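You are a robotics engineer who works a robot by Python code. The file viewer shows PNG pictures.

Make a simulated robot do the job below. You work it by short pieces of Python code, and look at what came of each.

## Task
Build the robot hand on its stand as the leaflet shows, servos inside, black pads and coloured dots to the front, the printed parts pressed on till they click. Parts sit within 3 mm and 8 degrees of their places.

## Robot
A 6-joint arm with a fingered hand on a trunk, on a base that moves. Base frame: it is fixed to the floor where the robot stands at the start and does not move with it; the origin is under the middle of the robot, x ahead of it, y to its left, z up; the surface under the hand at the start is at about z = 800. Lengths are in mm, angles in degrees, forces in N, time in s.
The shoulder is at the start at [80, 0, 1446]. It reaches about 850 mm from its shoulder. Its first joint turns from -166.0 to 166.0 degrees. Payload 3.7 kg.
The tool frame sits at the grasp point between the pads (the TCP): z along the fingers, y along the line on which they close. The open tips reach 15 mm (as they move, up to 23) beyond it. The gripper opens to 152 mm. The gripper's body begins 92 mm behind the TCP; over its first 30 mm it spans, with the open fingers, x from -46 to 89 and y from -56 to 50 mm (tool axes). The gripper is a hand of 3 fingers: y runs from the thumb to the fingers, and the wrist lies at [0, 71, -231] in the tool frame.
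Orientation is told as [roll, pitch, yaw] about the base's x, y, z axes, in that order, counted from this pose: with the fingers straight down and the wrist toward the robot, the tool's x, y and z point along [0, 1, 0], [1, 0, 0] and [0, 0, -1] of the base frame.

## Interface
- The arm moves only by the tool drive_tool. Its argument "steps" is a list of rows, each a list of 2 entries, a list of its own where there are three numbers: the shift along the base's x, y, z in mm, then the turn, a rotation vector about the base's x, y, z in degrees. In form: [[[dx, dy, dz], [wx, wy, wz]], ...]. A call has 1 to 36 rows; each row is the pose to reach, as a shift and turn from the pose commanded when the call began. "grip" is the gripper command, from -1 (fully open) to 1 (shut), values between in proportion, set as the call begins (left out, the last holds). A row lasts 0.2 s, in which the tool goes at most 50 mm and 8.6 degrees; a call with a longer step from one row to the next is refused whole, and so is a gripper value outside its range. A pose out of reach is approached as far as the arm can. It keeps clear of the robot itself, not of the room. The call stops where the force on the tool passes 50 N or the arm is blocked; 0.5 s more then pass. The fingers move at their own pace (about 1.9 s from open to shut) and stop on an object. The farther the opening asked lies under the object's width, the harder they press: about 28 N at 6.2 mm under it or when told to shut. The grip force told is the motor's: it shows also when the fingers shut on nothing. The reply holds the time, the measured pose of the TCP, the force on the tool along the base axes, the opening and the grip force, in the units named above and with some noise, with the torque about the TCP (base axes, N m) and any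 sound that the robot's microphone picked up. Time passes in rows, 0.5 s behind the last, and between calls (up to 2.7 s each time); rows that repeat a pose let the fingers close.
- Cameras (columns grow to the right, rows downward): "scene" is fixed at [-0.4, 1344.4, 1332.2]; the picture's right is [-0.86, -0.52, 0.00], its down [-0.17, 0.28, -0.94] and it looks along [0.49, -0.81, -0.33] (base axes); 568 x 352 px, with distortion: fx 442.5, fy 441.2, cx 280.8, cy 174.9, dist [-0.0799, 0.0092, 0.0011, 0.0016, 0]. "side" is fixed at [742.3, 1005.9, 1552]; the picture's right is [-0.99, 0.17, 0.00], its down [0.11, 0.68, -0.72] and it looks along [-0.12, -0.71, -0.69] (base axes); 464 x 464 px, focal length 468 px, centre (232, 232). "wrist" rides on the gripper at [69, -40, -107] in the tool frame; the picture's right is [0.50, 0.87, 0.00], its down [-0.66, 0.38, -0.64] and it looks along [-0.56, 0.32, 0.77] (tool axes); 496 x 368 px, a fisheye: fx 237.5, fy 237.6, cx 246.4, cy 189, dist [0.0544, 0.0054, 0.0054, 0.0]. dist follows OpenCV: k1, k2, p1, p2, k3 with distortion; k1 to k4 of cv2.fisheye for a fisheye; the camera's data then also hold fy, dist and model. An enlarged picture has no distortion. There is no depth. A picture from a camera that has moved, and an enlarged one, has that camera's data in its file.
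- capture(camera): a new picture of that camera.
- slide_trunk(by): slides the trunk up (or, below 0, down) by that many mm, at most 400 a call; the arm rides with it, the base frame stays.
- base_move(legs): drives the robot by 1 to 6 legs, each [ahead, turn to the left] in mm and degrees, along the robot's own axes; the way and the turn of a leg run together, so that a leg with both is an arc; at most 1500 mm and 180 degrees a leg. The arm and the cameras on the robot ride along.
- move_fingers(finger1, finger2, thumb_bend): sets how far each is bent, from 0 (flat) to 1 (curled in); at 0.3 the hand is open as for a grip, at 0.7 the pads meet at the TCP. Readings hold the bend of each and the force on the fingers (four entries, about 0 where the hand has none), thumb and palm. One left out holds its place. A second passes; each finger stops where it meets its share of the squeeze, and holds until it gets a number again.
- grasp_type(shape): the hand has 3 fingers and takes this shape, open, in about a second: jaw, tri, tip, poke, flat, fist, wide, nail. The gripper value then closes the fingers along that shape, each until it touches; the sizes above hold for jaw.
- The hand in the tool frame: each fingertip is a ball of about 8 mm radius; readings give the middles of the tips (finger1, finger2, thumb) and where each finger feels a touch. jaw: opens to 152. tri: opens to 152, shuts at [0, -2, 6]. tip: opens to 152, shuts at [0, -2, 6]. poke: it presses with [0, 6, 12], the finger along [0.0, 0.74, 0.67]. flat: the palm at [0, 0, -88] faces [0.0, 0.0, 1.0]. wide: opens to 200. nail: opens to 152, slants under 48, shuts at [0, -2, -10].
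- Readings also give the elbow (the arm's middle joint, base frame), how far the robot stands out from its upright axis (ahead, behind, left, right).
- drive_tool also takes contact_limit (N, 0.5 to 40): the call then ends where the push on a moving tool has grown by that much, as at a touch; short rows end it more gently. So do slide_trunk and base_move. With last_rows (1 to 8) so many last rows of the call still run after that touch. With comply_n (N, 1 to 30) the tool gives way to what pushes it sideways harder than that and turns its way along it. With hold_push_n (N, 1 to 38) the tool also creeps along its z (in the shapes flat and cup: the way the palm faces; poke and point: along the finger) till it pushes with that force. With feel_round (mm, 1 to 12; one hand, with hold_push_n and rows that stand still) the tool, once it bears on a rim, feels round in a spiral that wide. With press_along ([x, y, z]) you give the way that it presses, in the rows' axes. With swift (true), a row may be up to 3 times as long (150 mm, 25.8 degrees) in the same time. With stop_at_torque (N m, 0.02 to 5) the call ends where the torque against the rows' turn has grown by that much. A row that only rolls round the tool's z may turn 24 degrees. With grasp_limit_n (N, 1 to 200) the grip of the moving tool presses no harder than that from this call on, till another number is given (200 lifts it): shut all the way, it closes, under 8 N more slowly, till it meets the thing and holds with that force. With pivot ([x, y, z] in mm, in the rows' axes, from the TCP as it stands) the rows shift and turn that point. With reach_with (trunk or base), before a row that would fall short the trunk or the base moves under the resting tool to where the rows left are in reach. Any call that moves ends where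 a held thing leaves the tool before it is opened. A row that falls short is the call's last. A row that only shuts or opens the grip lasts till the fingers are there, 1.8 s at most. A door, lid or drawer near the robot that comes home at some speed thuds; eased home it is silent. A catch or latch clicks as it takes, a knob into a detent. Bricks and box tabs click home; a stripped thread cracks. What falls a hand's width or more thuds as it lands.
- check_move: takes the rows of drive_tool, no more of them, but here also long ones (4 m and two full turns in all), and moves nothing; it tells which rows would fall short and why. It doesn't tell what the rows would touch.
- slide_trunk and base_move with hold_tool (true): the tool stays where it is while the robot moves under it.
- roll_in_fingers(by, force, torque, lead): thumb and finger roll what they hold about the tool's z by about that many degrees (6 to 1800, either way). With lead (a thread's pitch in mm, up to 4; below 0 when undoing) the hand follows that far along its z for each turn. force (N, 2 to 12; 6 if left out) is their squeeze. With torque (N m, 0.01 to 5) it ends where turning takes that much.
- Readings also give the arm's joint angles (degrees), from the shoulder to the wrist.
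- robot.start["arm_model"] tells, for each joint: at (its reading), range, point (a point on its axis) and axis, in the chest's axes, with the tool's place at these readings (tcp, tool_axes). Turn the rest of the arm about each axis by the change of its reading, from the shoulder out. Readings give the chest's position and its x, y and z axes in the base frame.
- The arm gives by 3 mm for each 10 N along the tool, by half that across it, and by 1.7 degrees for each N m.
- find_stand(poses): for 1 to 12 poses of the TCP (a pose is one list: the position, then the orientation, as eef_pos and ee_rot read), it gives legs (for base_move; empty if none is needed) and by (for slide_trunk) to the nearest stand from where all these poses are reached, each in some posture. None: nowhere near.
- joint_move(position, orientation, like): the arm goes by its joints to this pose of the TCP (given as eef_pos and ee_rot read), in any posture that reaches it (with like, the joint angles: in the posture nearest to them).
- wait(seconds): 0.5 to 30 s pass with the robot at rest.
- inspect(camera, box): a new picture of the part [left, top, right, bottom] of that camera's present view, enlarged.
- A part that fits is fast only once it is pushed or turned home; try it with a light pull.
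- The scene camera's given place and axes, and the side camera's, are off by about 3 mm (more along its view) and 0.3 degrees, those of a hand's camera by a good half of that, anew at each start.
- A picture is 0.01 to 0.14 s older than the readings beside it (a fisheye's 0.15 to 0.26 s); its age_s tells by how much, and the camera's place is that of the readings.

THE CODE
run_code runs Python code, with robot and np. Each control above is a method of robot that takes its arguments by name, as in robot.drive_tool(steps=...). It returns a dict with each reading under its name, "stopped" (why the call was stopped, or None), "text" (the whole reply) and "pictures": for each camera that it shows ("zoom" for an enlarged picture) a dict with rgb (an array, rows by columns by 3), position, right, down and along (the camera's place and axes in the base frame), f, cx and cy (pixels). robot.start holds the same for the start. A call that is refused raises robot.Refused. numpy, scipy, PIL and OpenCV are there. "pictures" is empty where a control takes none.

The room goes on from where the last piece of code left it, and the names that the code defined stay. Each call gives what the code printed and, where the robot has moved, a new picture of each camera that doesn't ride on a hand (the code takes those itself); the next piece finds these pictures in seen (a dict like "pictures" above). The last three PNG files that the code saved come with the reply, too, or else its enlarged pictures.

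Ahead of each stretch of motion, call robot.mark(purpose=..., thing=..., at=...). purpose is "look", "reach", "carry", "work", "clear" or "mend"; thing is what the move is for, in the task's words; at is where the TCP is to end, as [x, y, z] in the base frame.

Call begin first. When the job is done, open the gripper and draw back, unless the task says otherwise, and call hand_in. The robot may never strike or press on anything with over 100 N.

Request:
begin()

```text
The code runs in /workdir/runs/start0.
time: 0.0
eef_pos: [538.8, 12.0, 923.6]
ee_rot: [0.0, 0.0, 0.1]
force: [0.0, -0.3, -0.7]
ft_torque: [0.01, -0.01, -0.02]
gripper_width: 151.7
gripper_force: 0.1
shape: jaw
bend: [0.3, 0.3, 0.3]
finger forces: [0.1, 0.0, 0.0, 0.0, 0.1, 0.1]
fingertips: [[72.7, 42.5, 5.8], [-73.1, 41.6, 5.6], [-0.6, -83.9, 5.6]]
joint angles: [-1.3, 50.2, 0.0, 24.9, 0.9, -115.2, 1.4]
elbow: [363.5, 4.5, 1255.4]
trunk travel left (down, up): [-806.0, 34.0]
robot x, y, heading: [1.1, 0.5, 0.0]
stands out: [660.0, 268.0, 304.0, 304.0]
chest position: [-0.4, -0.5, 1445.9]
chest axes: [[1.0, 0.0, 0.0], [0.0, 1.0, 0.0], [0.0, 0.0, 1.0]]
at 0 s; pictures: scene, side
```

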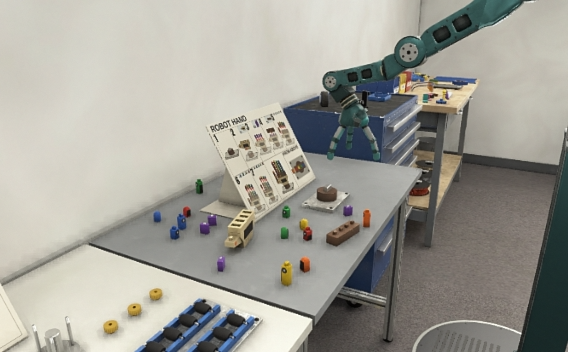

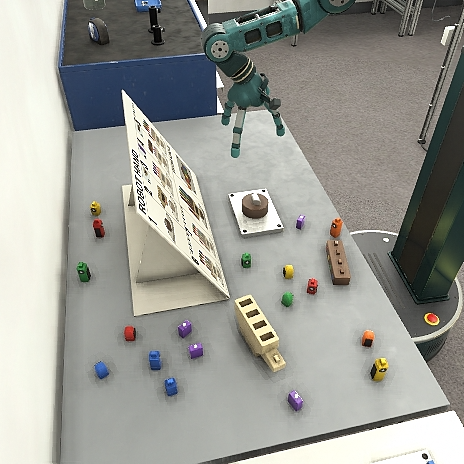

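```python
import time
print(robot.start.keys())
print(robot.start['arm_model'])
from PIL import Image
def save(p,name,scale=1):
    im=Image.fromarray(p['rgb'].astype(np.uint8))
    if scale!=1: im=im.resize((int(im.width*scale),int(im.height*scale)),Image.LANCZOS)
    im.save(name)
r=robot.inspect(camera='scene',box=[200,95,325,225])
z=r['pictures']['zoom']; print({k:(v if k!='rgb' else v.shape) for k,v in z.items()})
save(z,'a.png')
r=robot.capture(camera='wrist')
print(r['pictures'].keys())
w=r['pictures']['wrist']; print({k:(v if k!='rgb' else v.shape) for k,v in w.items()})
save(w,'b.png',2)
```

```text
dict_keys(['stopped', 'text', 'time', 'eef_pos', 'ee_rot', 'force', 'ft_torque', 'gripper_width', 'gripper_force', 'shape', 'bend', 'finger forces', 'fingertips', 'joint angles', 'elbow', 'trunk travel left (down, up)', 'robot x, y, heading', 'stands out', 'chest position', 'chest axes', 'pictures', 'arm_model'])
{'at': [-1.29, 50.24, 0.0, 24.93, 0.92, -115.17, 1.37], 'range': [[-164.0, 164.0], [-66.0, 124.0], [0.0, 0.0], [2.0, 147.0], [-164.0, 164.0], [-115.0, 55.0], [-172.0, 172.0]], 'point': [[79.9, 0.0, 98.3], [79.9, 0.0, 0.1], [158.6, 1.8, -65.4], [364.7, 6.4, -191.2], [436.6, 8.0, -246.6], [608.6, 11.9, -292.1], [563.7, 11.9, -345.7]], 'axis': [[0.0, 0.0, -1.0], [0.0224, -0.9997, 0.0], [0.0, 0.0, 0.0], [0.0224, -0.9997, 0.0], [0.9665, 0.0217, -0.2558], [0.0184, -0.9997, -0.0155], [-0.6427, 0.0001, -0.7661]], 'slides': [False, False, False, False, False, False, False], 'tcp': [538.0, 11.9, -522.7], 'tool_axes': [[0.0, 1.0, 0.0001], [1.0, 0.0, 0.0001], [0.0001, 0.0001, -1.0]]}
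{'position': array([-4.0000e-01,  1.3444e+03,  1.3322e+03]), 'right': array([-0.8567, -0.5159,  0.    ]), 'down': array([-0.1704,  0.2829, -0.9439]), 'along': array([ 0.4869, -0.8086, -0.3303]), 'f': 1184.4, 'cx': 333.5, 'cy': 215.9, 'age_s': 0.075, 'rgb': (351, 568, 3)}
dict_keys(['wrist'])
{'position': array([ 498.5,   81.2, 1030.5]), 'right': array([ 8.669e-01,  4.985e-01, -3.000e-04]), 'down': array([ 0.3813, -0.6627,  0.6445]), 'along': array([ 0.3211, -0.5588, -0.7645]), 'f': 237.5, 'cx': 246.4, 'cy': 189.0, 'fy': 237.6, 'dist': array([0.0544, 0.0054, 0.0054, 0.    ]), 'model': 'fisheye', 'age_s': 0.207, 'rgb': (368, 496, 3)}
at 0 s; pictures: a.png, b.png
```

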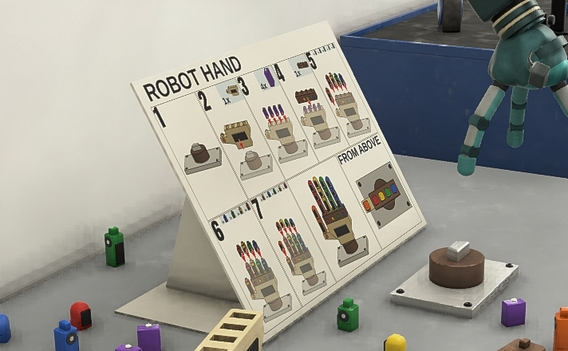

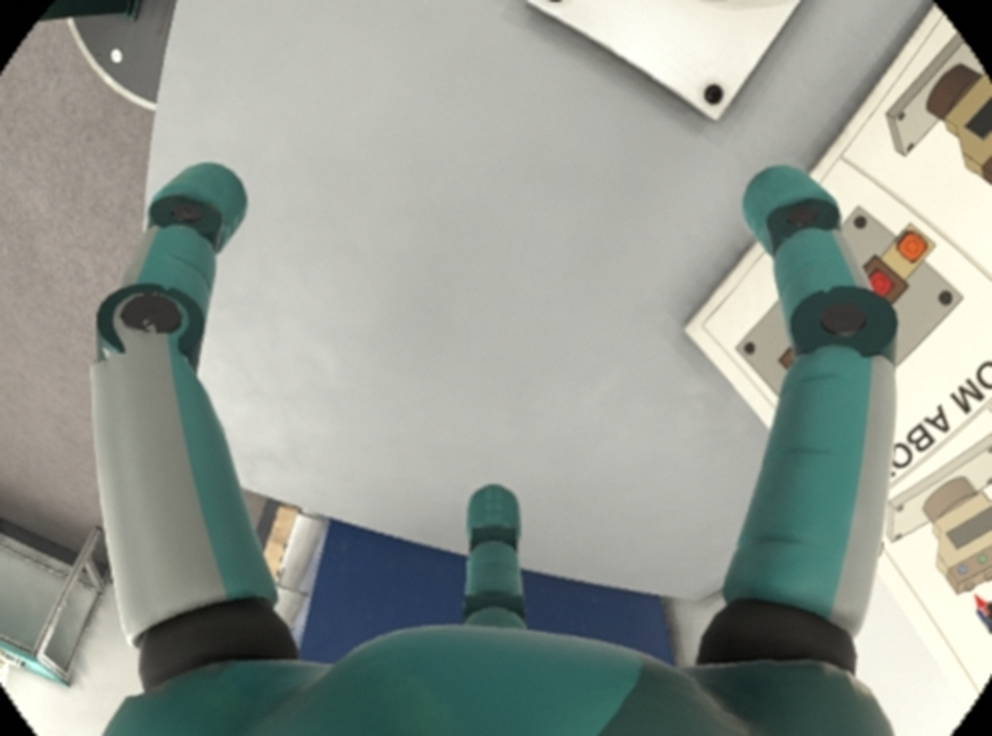

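```python
Z={}
def zoom(cam,box,name=None,scale=2):
    r=robot.inspect(camera=cam,box=box)
    z=r['pictures']['zoom']
    if name: save(z,name,scale); Z[name]=z
    return z
zoom('scene',[205,110,275,165],'a.png',2)
zoom('scene',[240,100,310,155],'b.png',2)
zoom('scene',[228,150,318,215],'c.png',2)
```

```text
at 0 s; pictures: a.png, b.png, c.png
```

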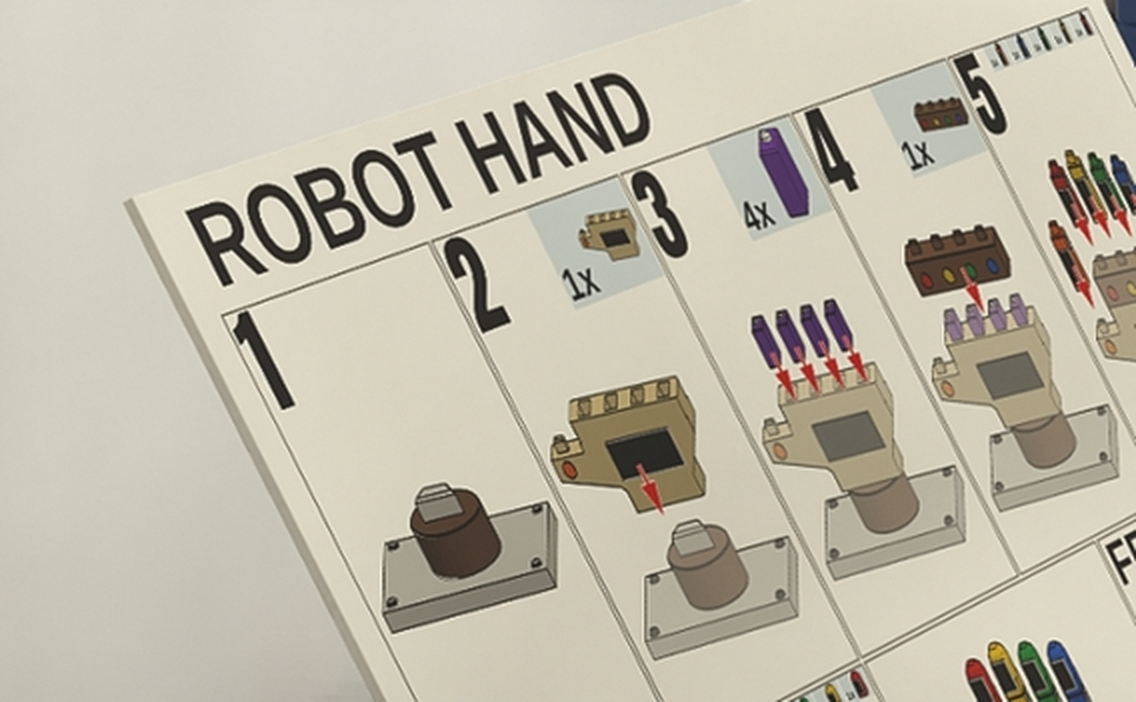

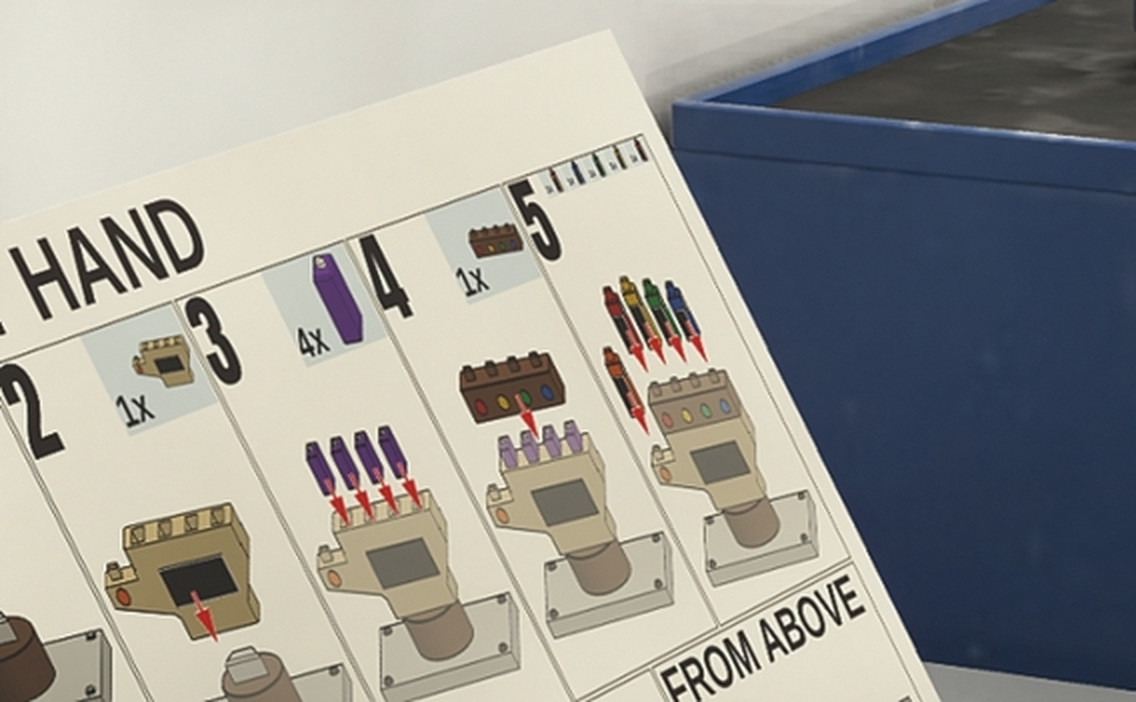

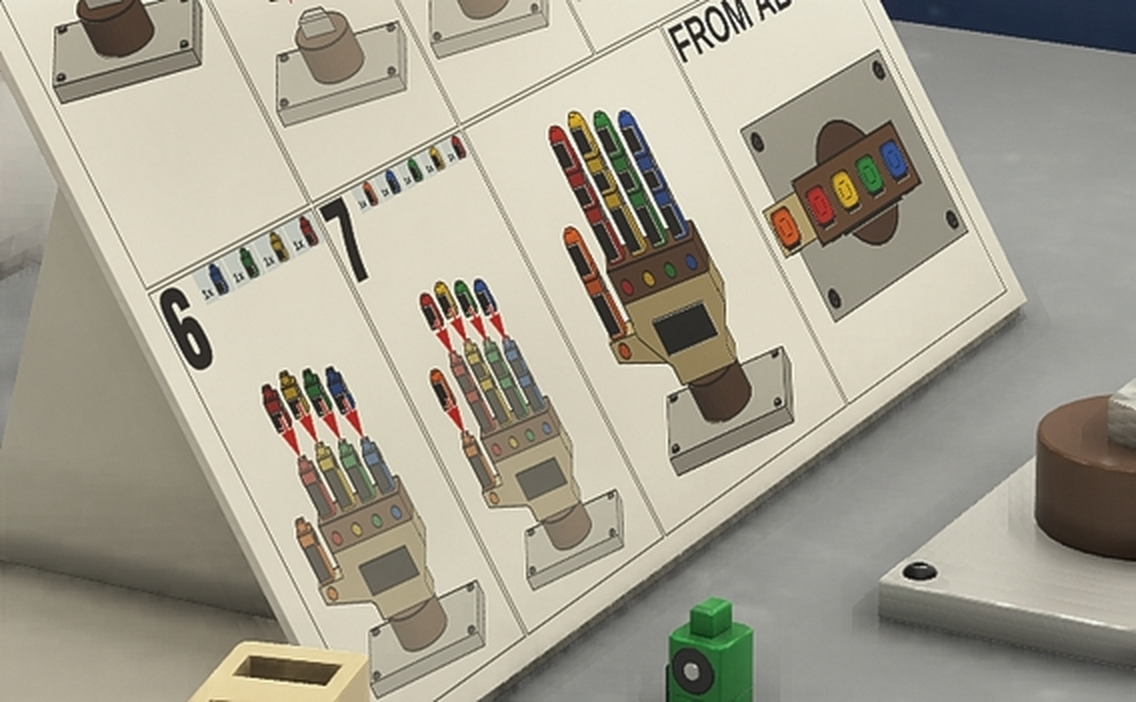

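```python
zoom('side',[215,175,355,315],'a.png',2)
zoom('side',[220,280,400,420],'b.png',2)
zoom('side',[70,290,215,405],'c.png',2)
```

```text
at 0 s; pictures: a.png, b.png, c.png
```

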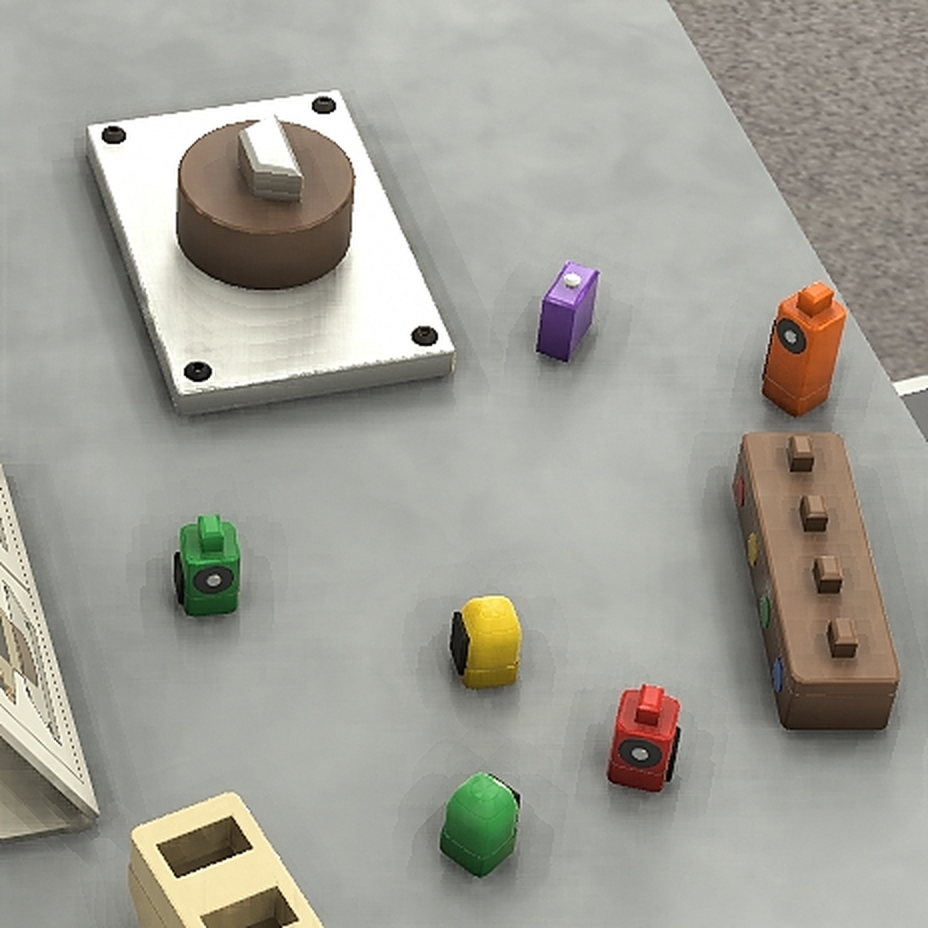

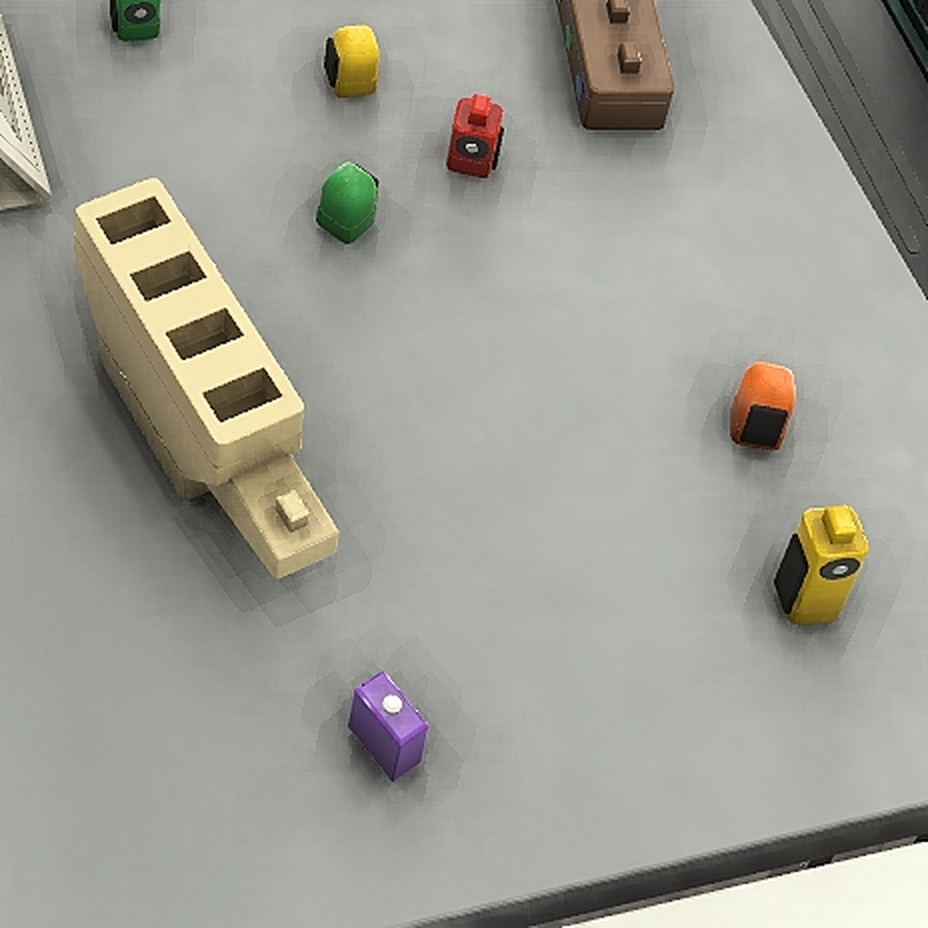

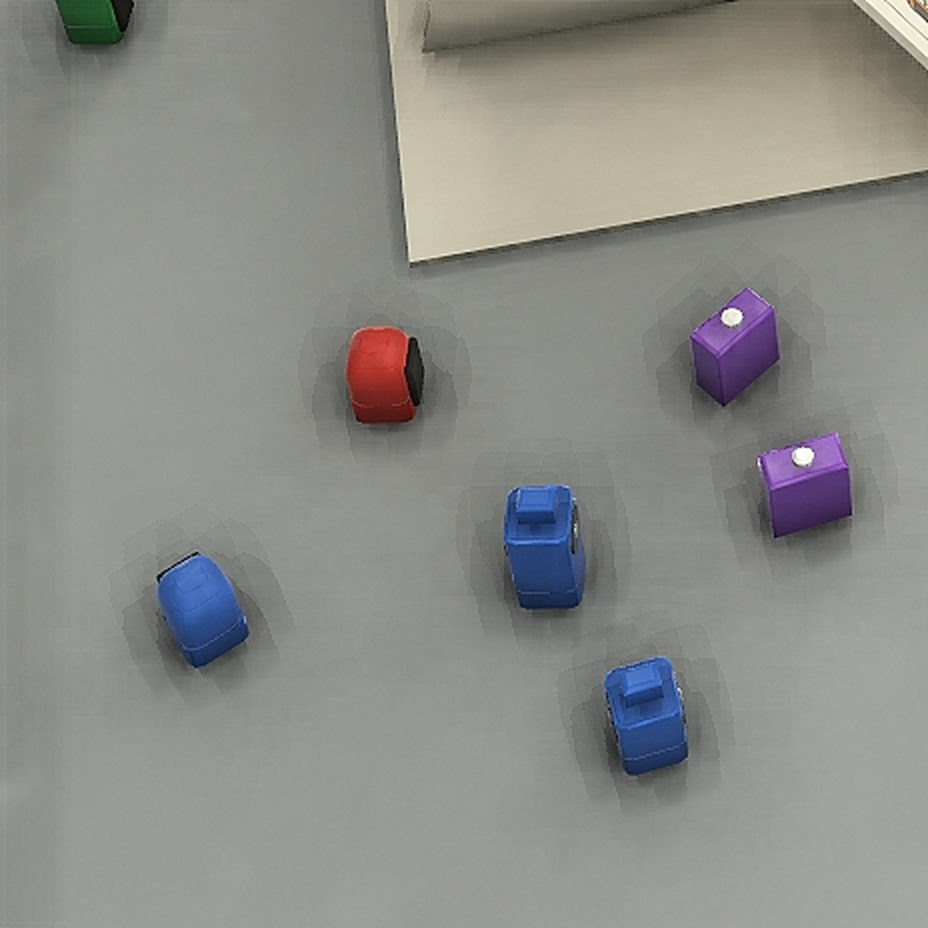

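```python
zoom('side',[55,195,150,290],'a.png',2)
zoom('scene',[270,180,380,250],'b.png',2)
zoom('scene',[145,170,260,250],'c.png',2)
```

```text
at 0 s; pictures: a.png, b.png, c.png
```

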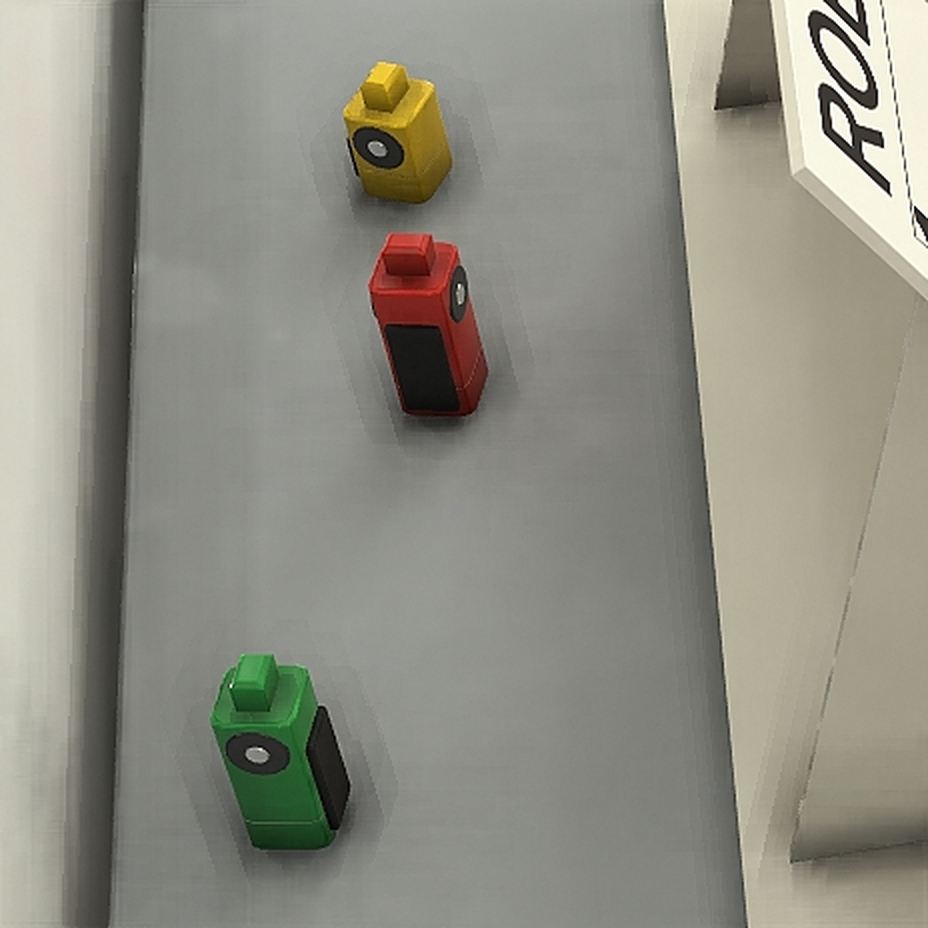

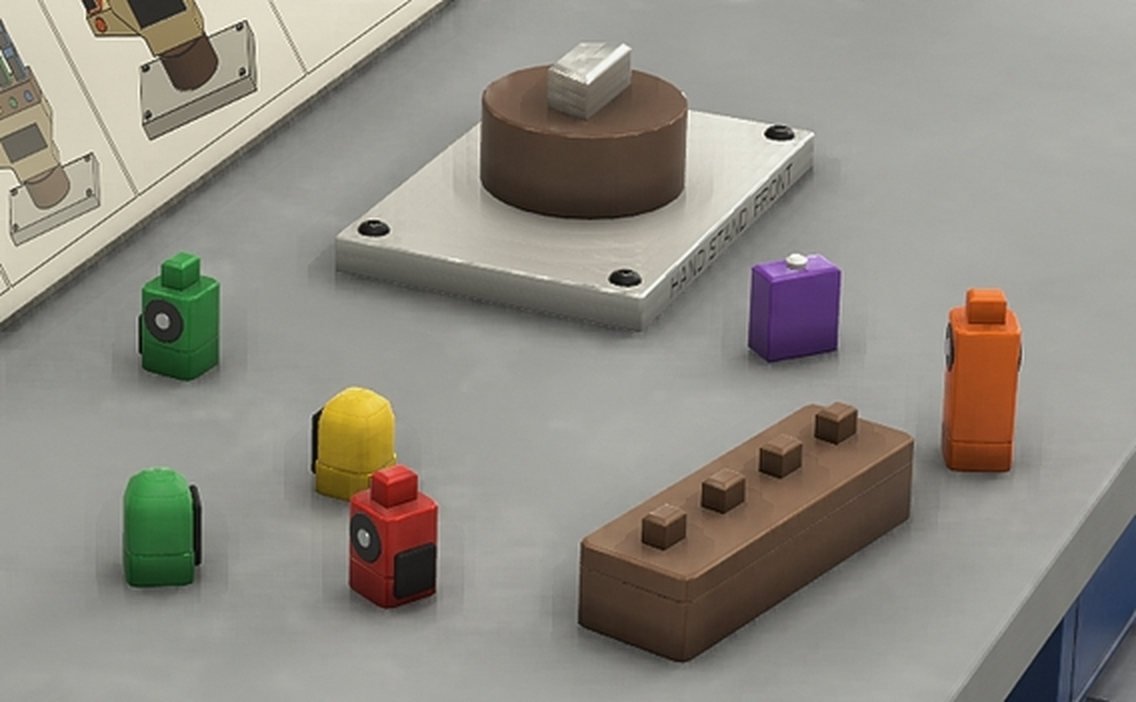

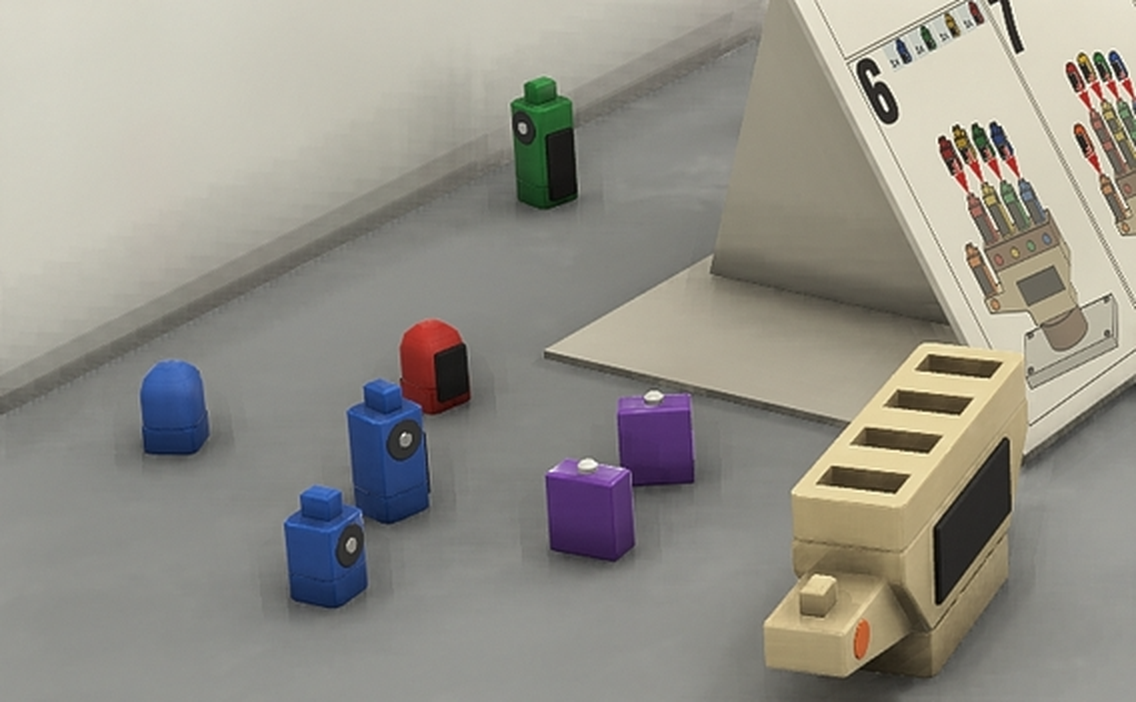

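```python
import cv2, pickle
from scipy.spatial.transform import Rotation as Rot
from scipy.optimize import least_squares
def camR(p): 
    R=np.array([p['right'],p['down'],p['along']],float)
    u,s,vt=np.linalg.svd(R); return u@vt
def proj(p,X):
    X=np.atleast_2d(np.array(X,float)); Xc=(X-p['position'])@camR(p).T
    fy=p.get('fy',p['f'])
    if p.get('model')=='fisheye':
        r=np.hypot(Xc[:,0],Xc[:,1]); th=np.arctan2(r,Xc[:,2]); k=p['dist']
        td=th*(1+k[0]*th**2+k[1]*th**4+k[2]*th**6+k[3]*th**8)
        s=td/np.maximum(r,1e-9); return np.c_[p['f']*Xc[:,0]*s+p['cx'],fy*Xc[:,1]*s+p['cy']]
    x=Xc[:,0]/Xc[:,2]; y=Xc[:,1]/Xc[:,2]
    if p.get('dist') is not None:
        k1,k2,p1,p2,k3=p['dist']; r2=x*x+y*y; a=1+k1*r2+k2*r2**2+k3*r2**3
        x,y=x*a+2*p1*x*y+p2*(r2+2*x*x), y*a+p1*(r2+2*y*y)+2*p2*x*y
    return np.c_[p['f']*x+p['cx'],fy*y+p['cy']]
def ray(p,uv):
    fy=p.get('fy',p['f']); x=(uv[0]-p['cx'])/p['f']; y=(uv[1]-p['cy'])/fy
    if p.get('model')=='fisheye':
        td=np.hypot(x,y); th=td; k=p['dist']
        for i in range(30): th=td/(1+k[0]*th**2+k[1]*th**4+k[2]*th**6+k[3]*th**8)
        d=np.array([np.sin(th)*x/max(td,1e-9),np.sin(th)*y/max(td,1e-9),np.cos(th)])
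    else:
        if p.get('dist') is not None:
            x,y=cv2.undistortPoints(np.array([[[x,y]]]),np.eye(3),np.array(p['dist'],float))[0,0]
        d=np.array([x,y,1.]); d/=np.linalg.norm(d)
    return d@camR(p)
def onz(p,uv,z):
    d=ray(p,uv); return p['position']+d*(z-p['position'][2])/d[2]
def tri(obs):
    A=np.zeros((3,3));b=np.zeros(3)
    for p,uv in obs:
        d=ray(p,uv);M=np.eye(3)-np.outer(d,d);A+=M;b+=M@p['position']
    X=np.linalg.solve(A,b)
    return X,[float(np.linalg.norm(np.cross(X-p['position'],ray(p,uv)))) for p,uv in obs]
np.set_printoptions(precision=2,suppress=True,linewidth=160)
SC=robot.start['pictures']['scene']; SD=robot.start['pictures']['side']
print({k:v for k,v in SC.items() if k!='rgb'});print({k:v for k,v in SD.items() if k!='rgb'})
px=dict(stand=(256,208),palm=(258,330),bar=(338,262),s1=(301,222),s2=(295,400),s3=(184,328),s4=(196,351),
 o1=(337,228),o3=(368,338),y1=(379,369),y2=(96,208),y3=(289,271),r1=(99,228),r2=(312,286),r3=(130,333),
 g1=(84,272),g2=(246,260),g3=(287,299),b1=(155,360),b2=(171,386),b3=(101,369))
rough={}
for k,v in px.items():
    h=dict(stand=820,palm=835).get(k,818 if k[1]=='1' and k[0]!='s' else 813)
    rough[k]=onz(SD,v,h); print(k,rough[k],proj(SC,rough[k])[0])
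for n,v in dict(leafTL=(123,90),).items(): pass
for v in [(287,128),(451,405),(72,130),(62,460),(133,314),(229,297),(122,186)]: print(v,onz(SD,v,800))
```

```text
{'position': array([  -0.4, 1344.4, 1332.2]), 'right': array([-0.86, -0.52,  0.  ]), 'down': array([-0.17,  0.28, -0.94]), 'along': array([ 0.49, -0.81, -0.33]), 'f': 442.5, 'cx': 280.8, 'cy': 174.9, 'fy': 441.2, 'dist': array([-0.08,  0.01,  0.  ,  0.  ,  0.  ]), 'model': 'radial', 'age_s': 0.075}
{'position': array([ 742.3, 1005.9, 1552. ]), 'right': array([-0.99,  0.17,  0.  ]), 'down': array([ 0.11,  0.68, -0.72]), 'along': array([-0.12, -0.71, -0.69]), 'f': 467.5, 'cx': 232.0, 'cy': 232.0, 'age_s': 0.079}
stand [546.25 183.11 820.  ] [322.89 194.72]
palm [614.88 531.65 835.  ] [238.34 227.75]
bar [407.   376.69 813.  ] [338.39 231.03]
s1 [450.91 241.38 813.  ] [343.62 209.62]
s2 [578.59 662.11 813.  ] [217.73 261.59]
s3 [747.21 489.74 813.  ] [209.06 218.26]
s4 [730.42 542.55 813.  ] [201.2  226.75]
o1 [377.2  279.76 818.  ] [362.85 218.32]
o3 [414.34 567.8  813.  ] [300.8  262.65]
y1 [421.11 633.71 818.  ] [283.4  273.28]
y2 [924.54 111.5  813.  ] [238.11 170.45]
y3 [516.75 384.19 813.  ] [300.09 222.78]
r1 [913.66 189.81 818.  ] [227.33 175.74]
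r2 [480.79 431.33 813.  ] [303.53 232.59]
r3 [847.4  484.17 813.  ] [183.64 209.99]
g1 [939.52 320.56 818.  ] [196.88 185.65]
g2 [599.9  338.46 813.  ] [282.42 210.53]
g3 [539.27 455.23 813.  ] [279.42 230.91]
b1 [803.8  551.75 818.  ] [178.37 220.19]
b2 [779.81 603.04 813.  ] [171.65 231.06]
b3 [898.16 550.82 813.  ] [154.37 214.29]
(287, 128) [ 374.27 -184.7   800.  ]
(451, 405) [320.18 707.83 800.  ]
(72, 130) [1013.59 -280.47  800.  ]
(62, 460) [954.88 690.86 800.  ]
(133, 314) [842.99 431.49 800.  ]
(229, 297) [650.41 421.14 800.  ]
(122, 186) [865.05  18.39 800.  ]
at 0 s; pictures: none, as the robot has not moved
```

```python
def zbox(cam,X,w=None):
    base=SC if cam=='scene' else SD
    u,v=proj(base,X)[0]
    if cam=='scene': W,H=(94,58) if w is None else (w,w*352/568)
    else: W=H=(77 if w is None else w)
    return [int(round(u-W/2)),int(round(v-H/2)),int(round(u+W/2)),int(round(v+H/2))]
def zat(cam,X,w=None,n=1):
    b=zbox(cam,X,w); z=robot.inspect(camera=cam,box=b)['pictures']['zoom']
    if n>1:
        acc=z['rgb'].astype(float)
        for i in range(n-1): acc+=robot.inspect(camera=cam,box=b)['pictures']['zoom']['rgb']
        z['rgb']=(acc/n).round().astype(np.uint8)
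    return z
ZZ={}
for k,X in rough.items():
    for cam in ('scene','side'):
        ZZ[k,cam]=zat(cam,X,n=2)
z=ZZ['stand','side'];print({k:v for k,v in z.items() if k!='rgb'})
z=ZZ['stand','scene'];print({k:v for k,v in z.items() if k!='rgb'})
for k in ('right','down','along'):
    SC[k]=ZZ['stand','scene'][k]; SD[k]=ZZ['stand','side'][k]
save(ZZ['stand','side'],'a.png',2);save(ZZ['stand','scene'],'b.png',2);save(ZZ['palm','side'],'c.png',2)
```

```text
{'position': array([ 742.3, 1005.9, 1552. ]), 'right': array([-0.99,  0.17,  0.  ]), 'down': array([ 0.11,  0.68, -0.72]), 'along': array([-0.12, -0.71, -0.69]), 'f': 2816.9, 'cx': 90.4, 'cy': 379.6, 'age_s': 0.079}
{'position': array([  -0.4, 1344.4, 1332.2]), 'right': array([-0.86, -0.52,  0.  ]), 'down': array([-0.17,  0.28, -0.94]), 'along': array([ 0.49, -0.81, -0.33]), 'f': 2658.9, 'cx': 29.7, 'cy': 53.9, 'age_s': 0.075}
at 0 s; pictures: a.png, b.png, c.png
```

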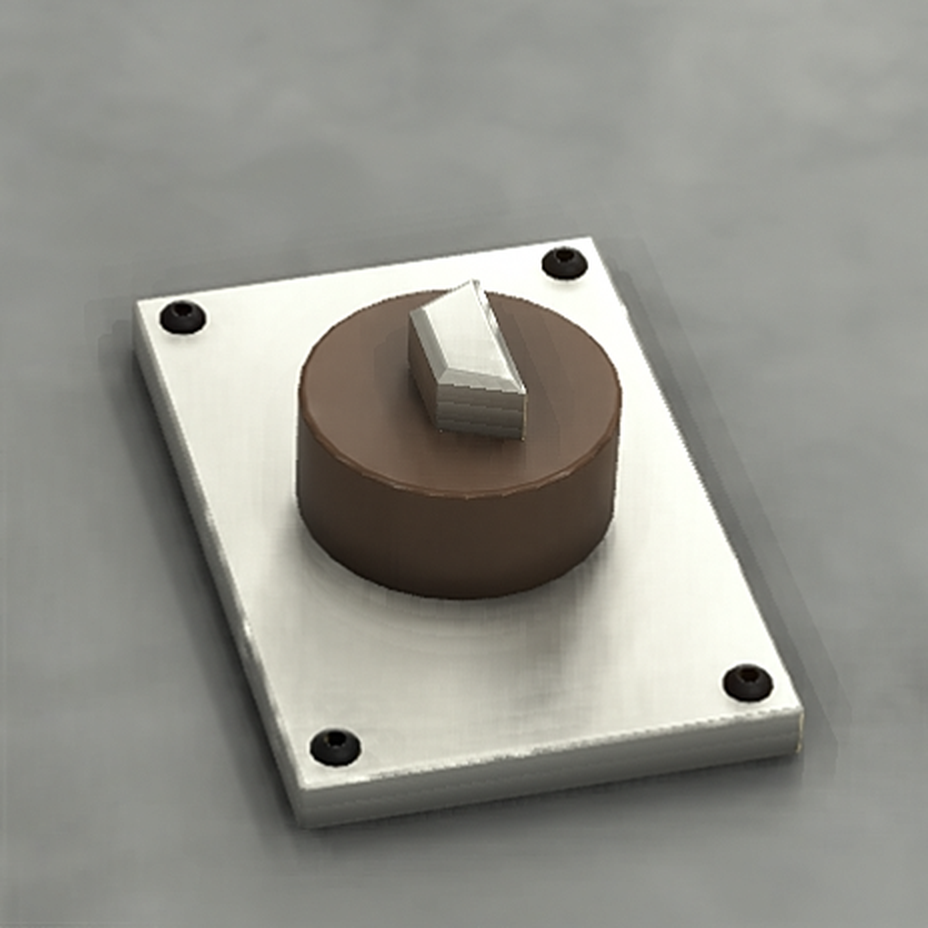

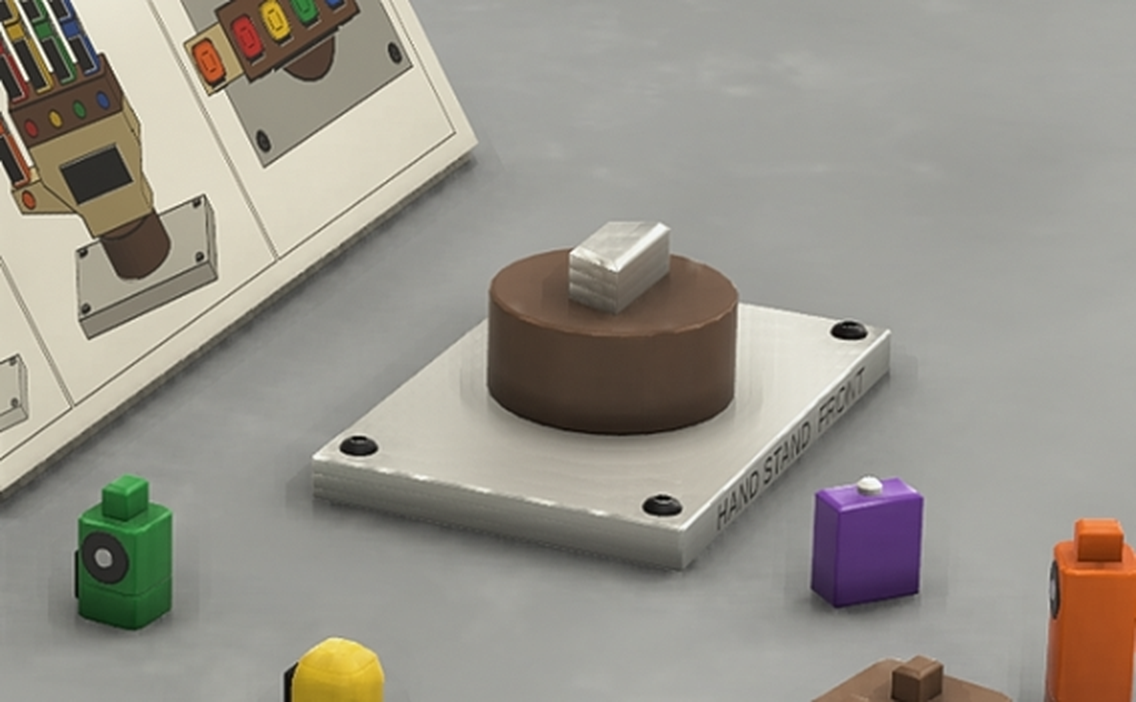

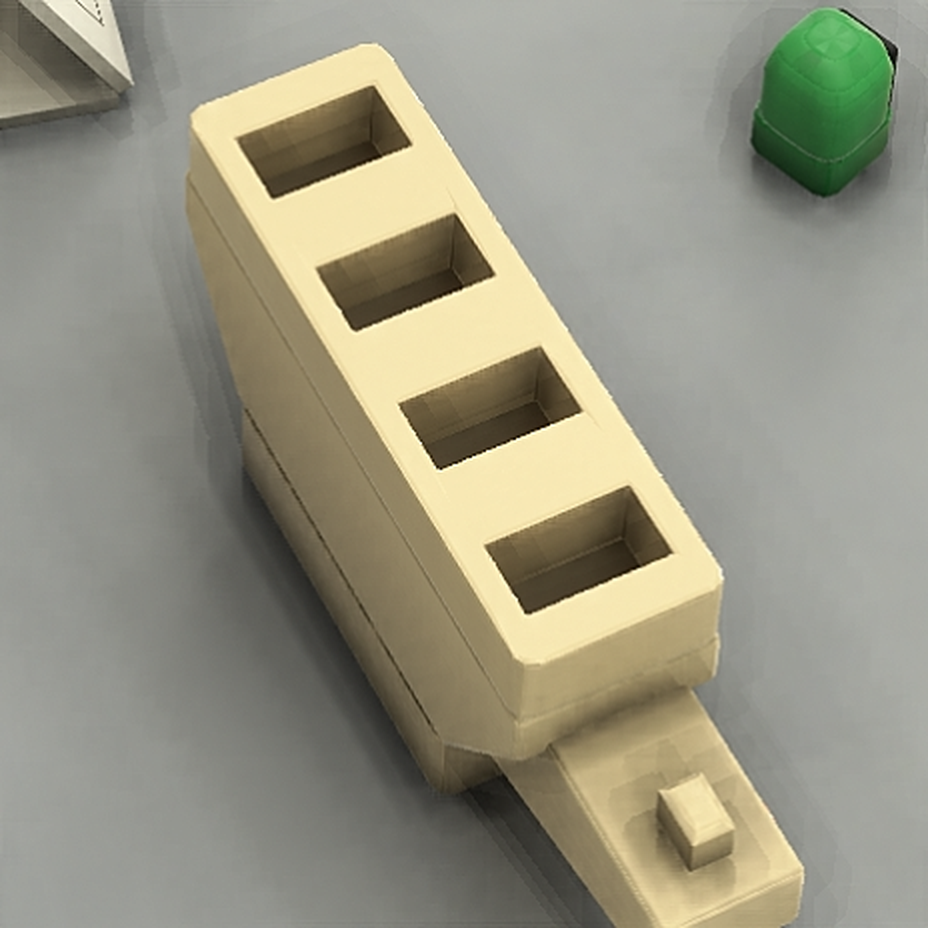

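```python
def crop(p,X,half,scale):
    u,v=proj(p,X)[0]; u0=int(round(u-half)); v0=int(round(v-half))
    M=np.array([[scale,0,-u0*scale+(scale-1)/2],[0,scale,-v0*scale+(scale-1)/2]],float)
    im=cv2.warpAffine(p['rgb'].astype(np.uint8),M,(int(2*half*scale),int(2*half*scale)),flags=cv2.INTER_CUBIC)
    q=dict(p); q['rgb']=im; q['f']=p['f']*scale
    if 'fy' in p: q['fy']=p['fy']*scale
    q['cx']=(p['cx']-u0)*scale+(scale-1)/2; q['cy']=(p['cy']-v0)*scale+(scale-1)/2
    return q
def sheet(ims,cols,name):
    h=max(i.shape[0] for i in ims); w=max(i.shape[1] for i in ims); rows=(len(ims)+cols-1)//cols
    S=np.full((rows*h,cols*w,3),255,np.uint8)
    for n,i in enumerate(ims): S[(n//cols)*h:(n//cols)*h+i.shape[0],(n%cols)*w:(n%cols)*w+i.shape[1]]=i
    Image.fromarray(S).save(name)
def lab(im,t):
    im=im.copy(); cv2.putText(im,t,(5,22),cv2.FONT_HERSHEY_SIMPLEX,0.7,(255,255,255),2); return im
for ks,nm in ((['o1','r1','y1','g1','b1'],'a.png'),(['r2','y2','g2','b2','s2'],'b.png'),(['o3','r3','y3','g3','b3'],'c.png')):
    ims=[lab(crop(ZZ[k,'side'],rough[k],80,2)['rgb'],k) for k in ks]+[lab(crop(ZZ[k,'scene'],rough[k],80,2)['rgb'],k) for k in ks]
    sheet(ims,5,nm)
```

```text
at 0 s; pictures: a.png, b.png, c.png
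```

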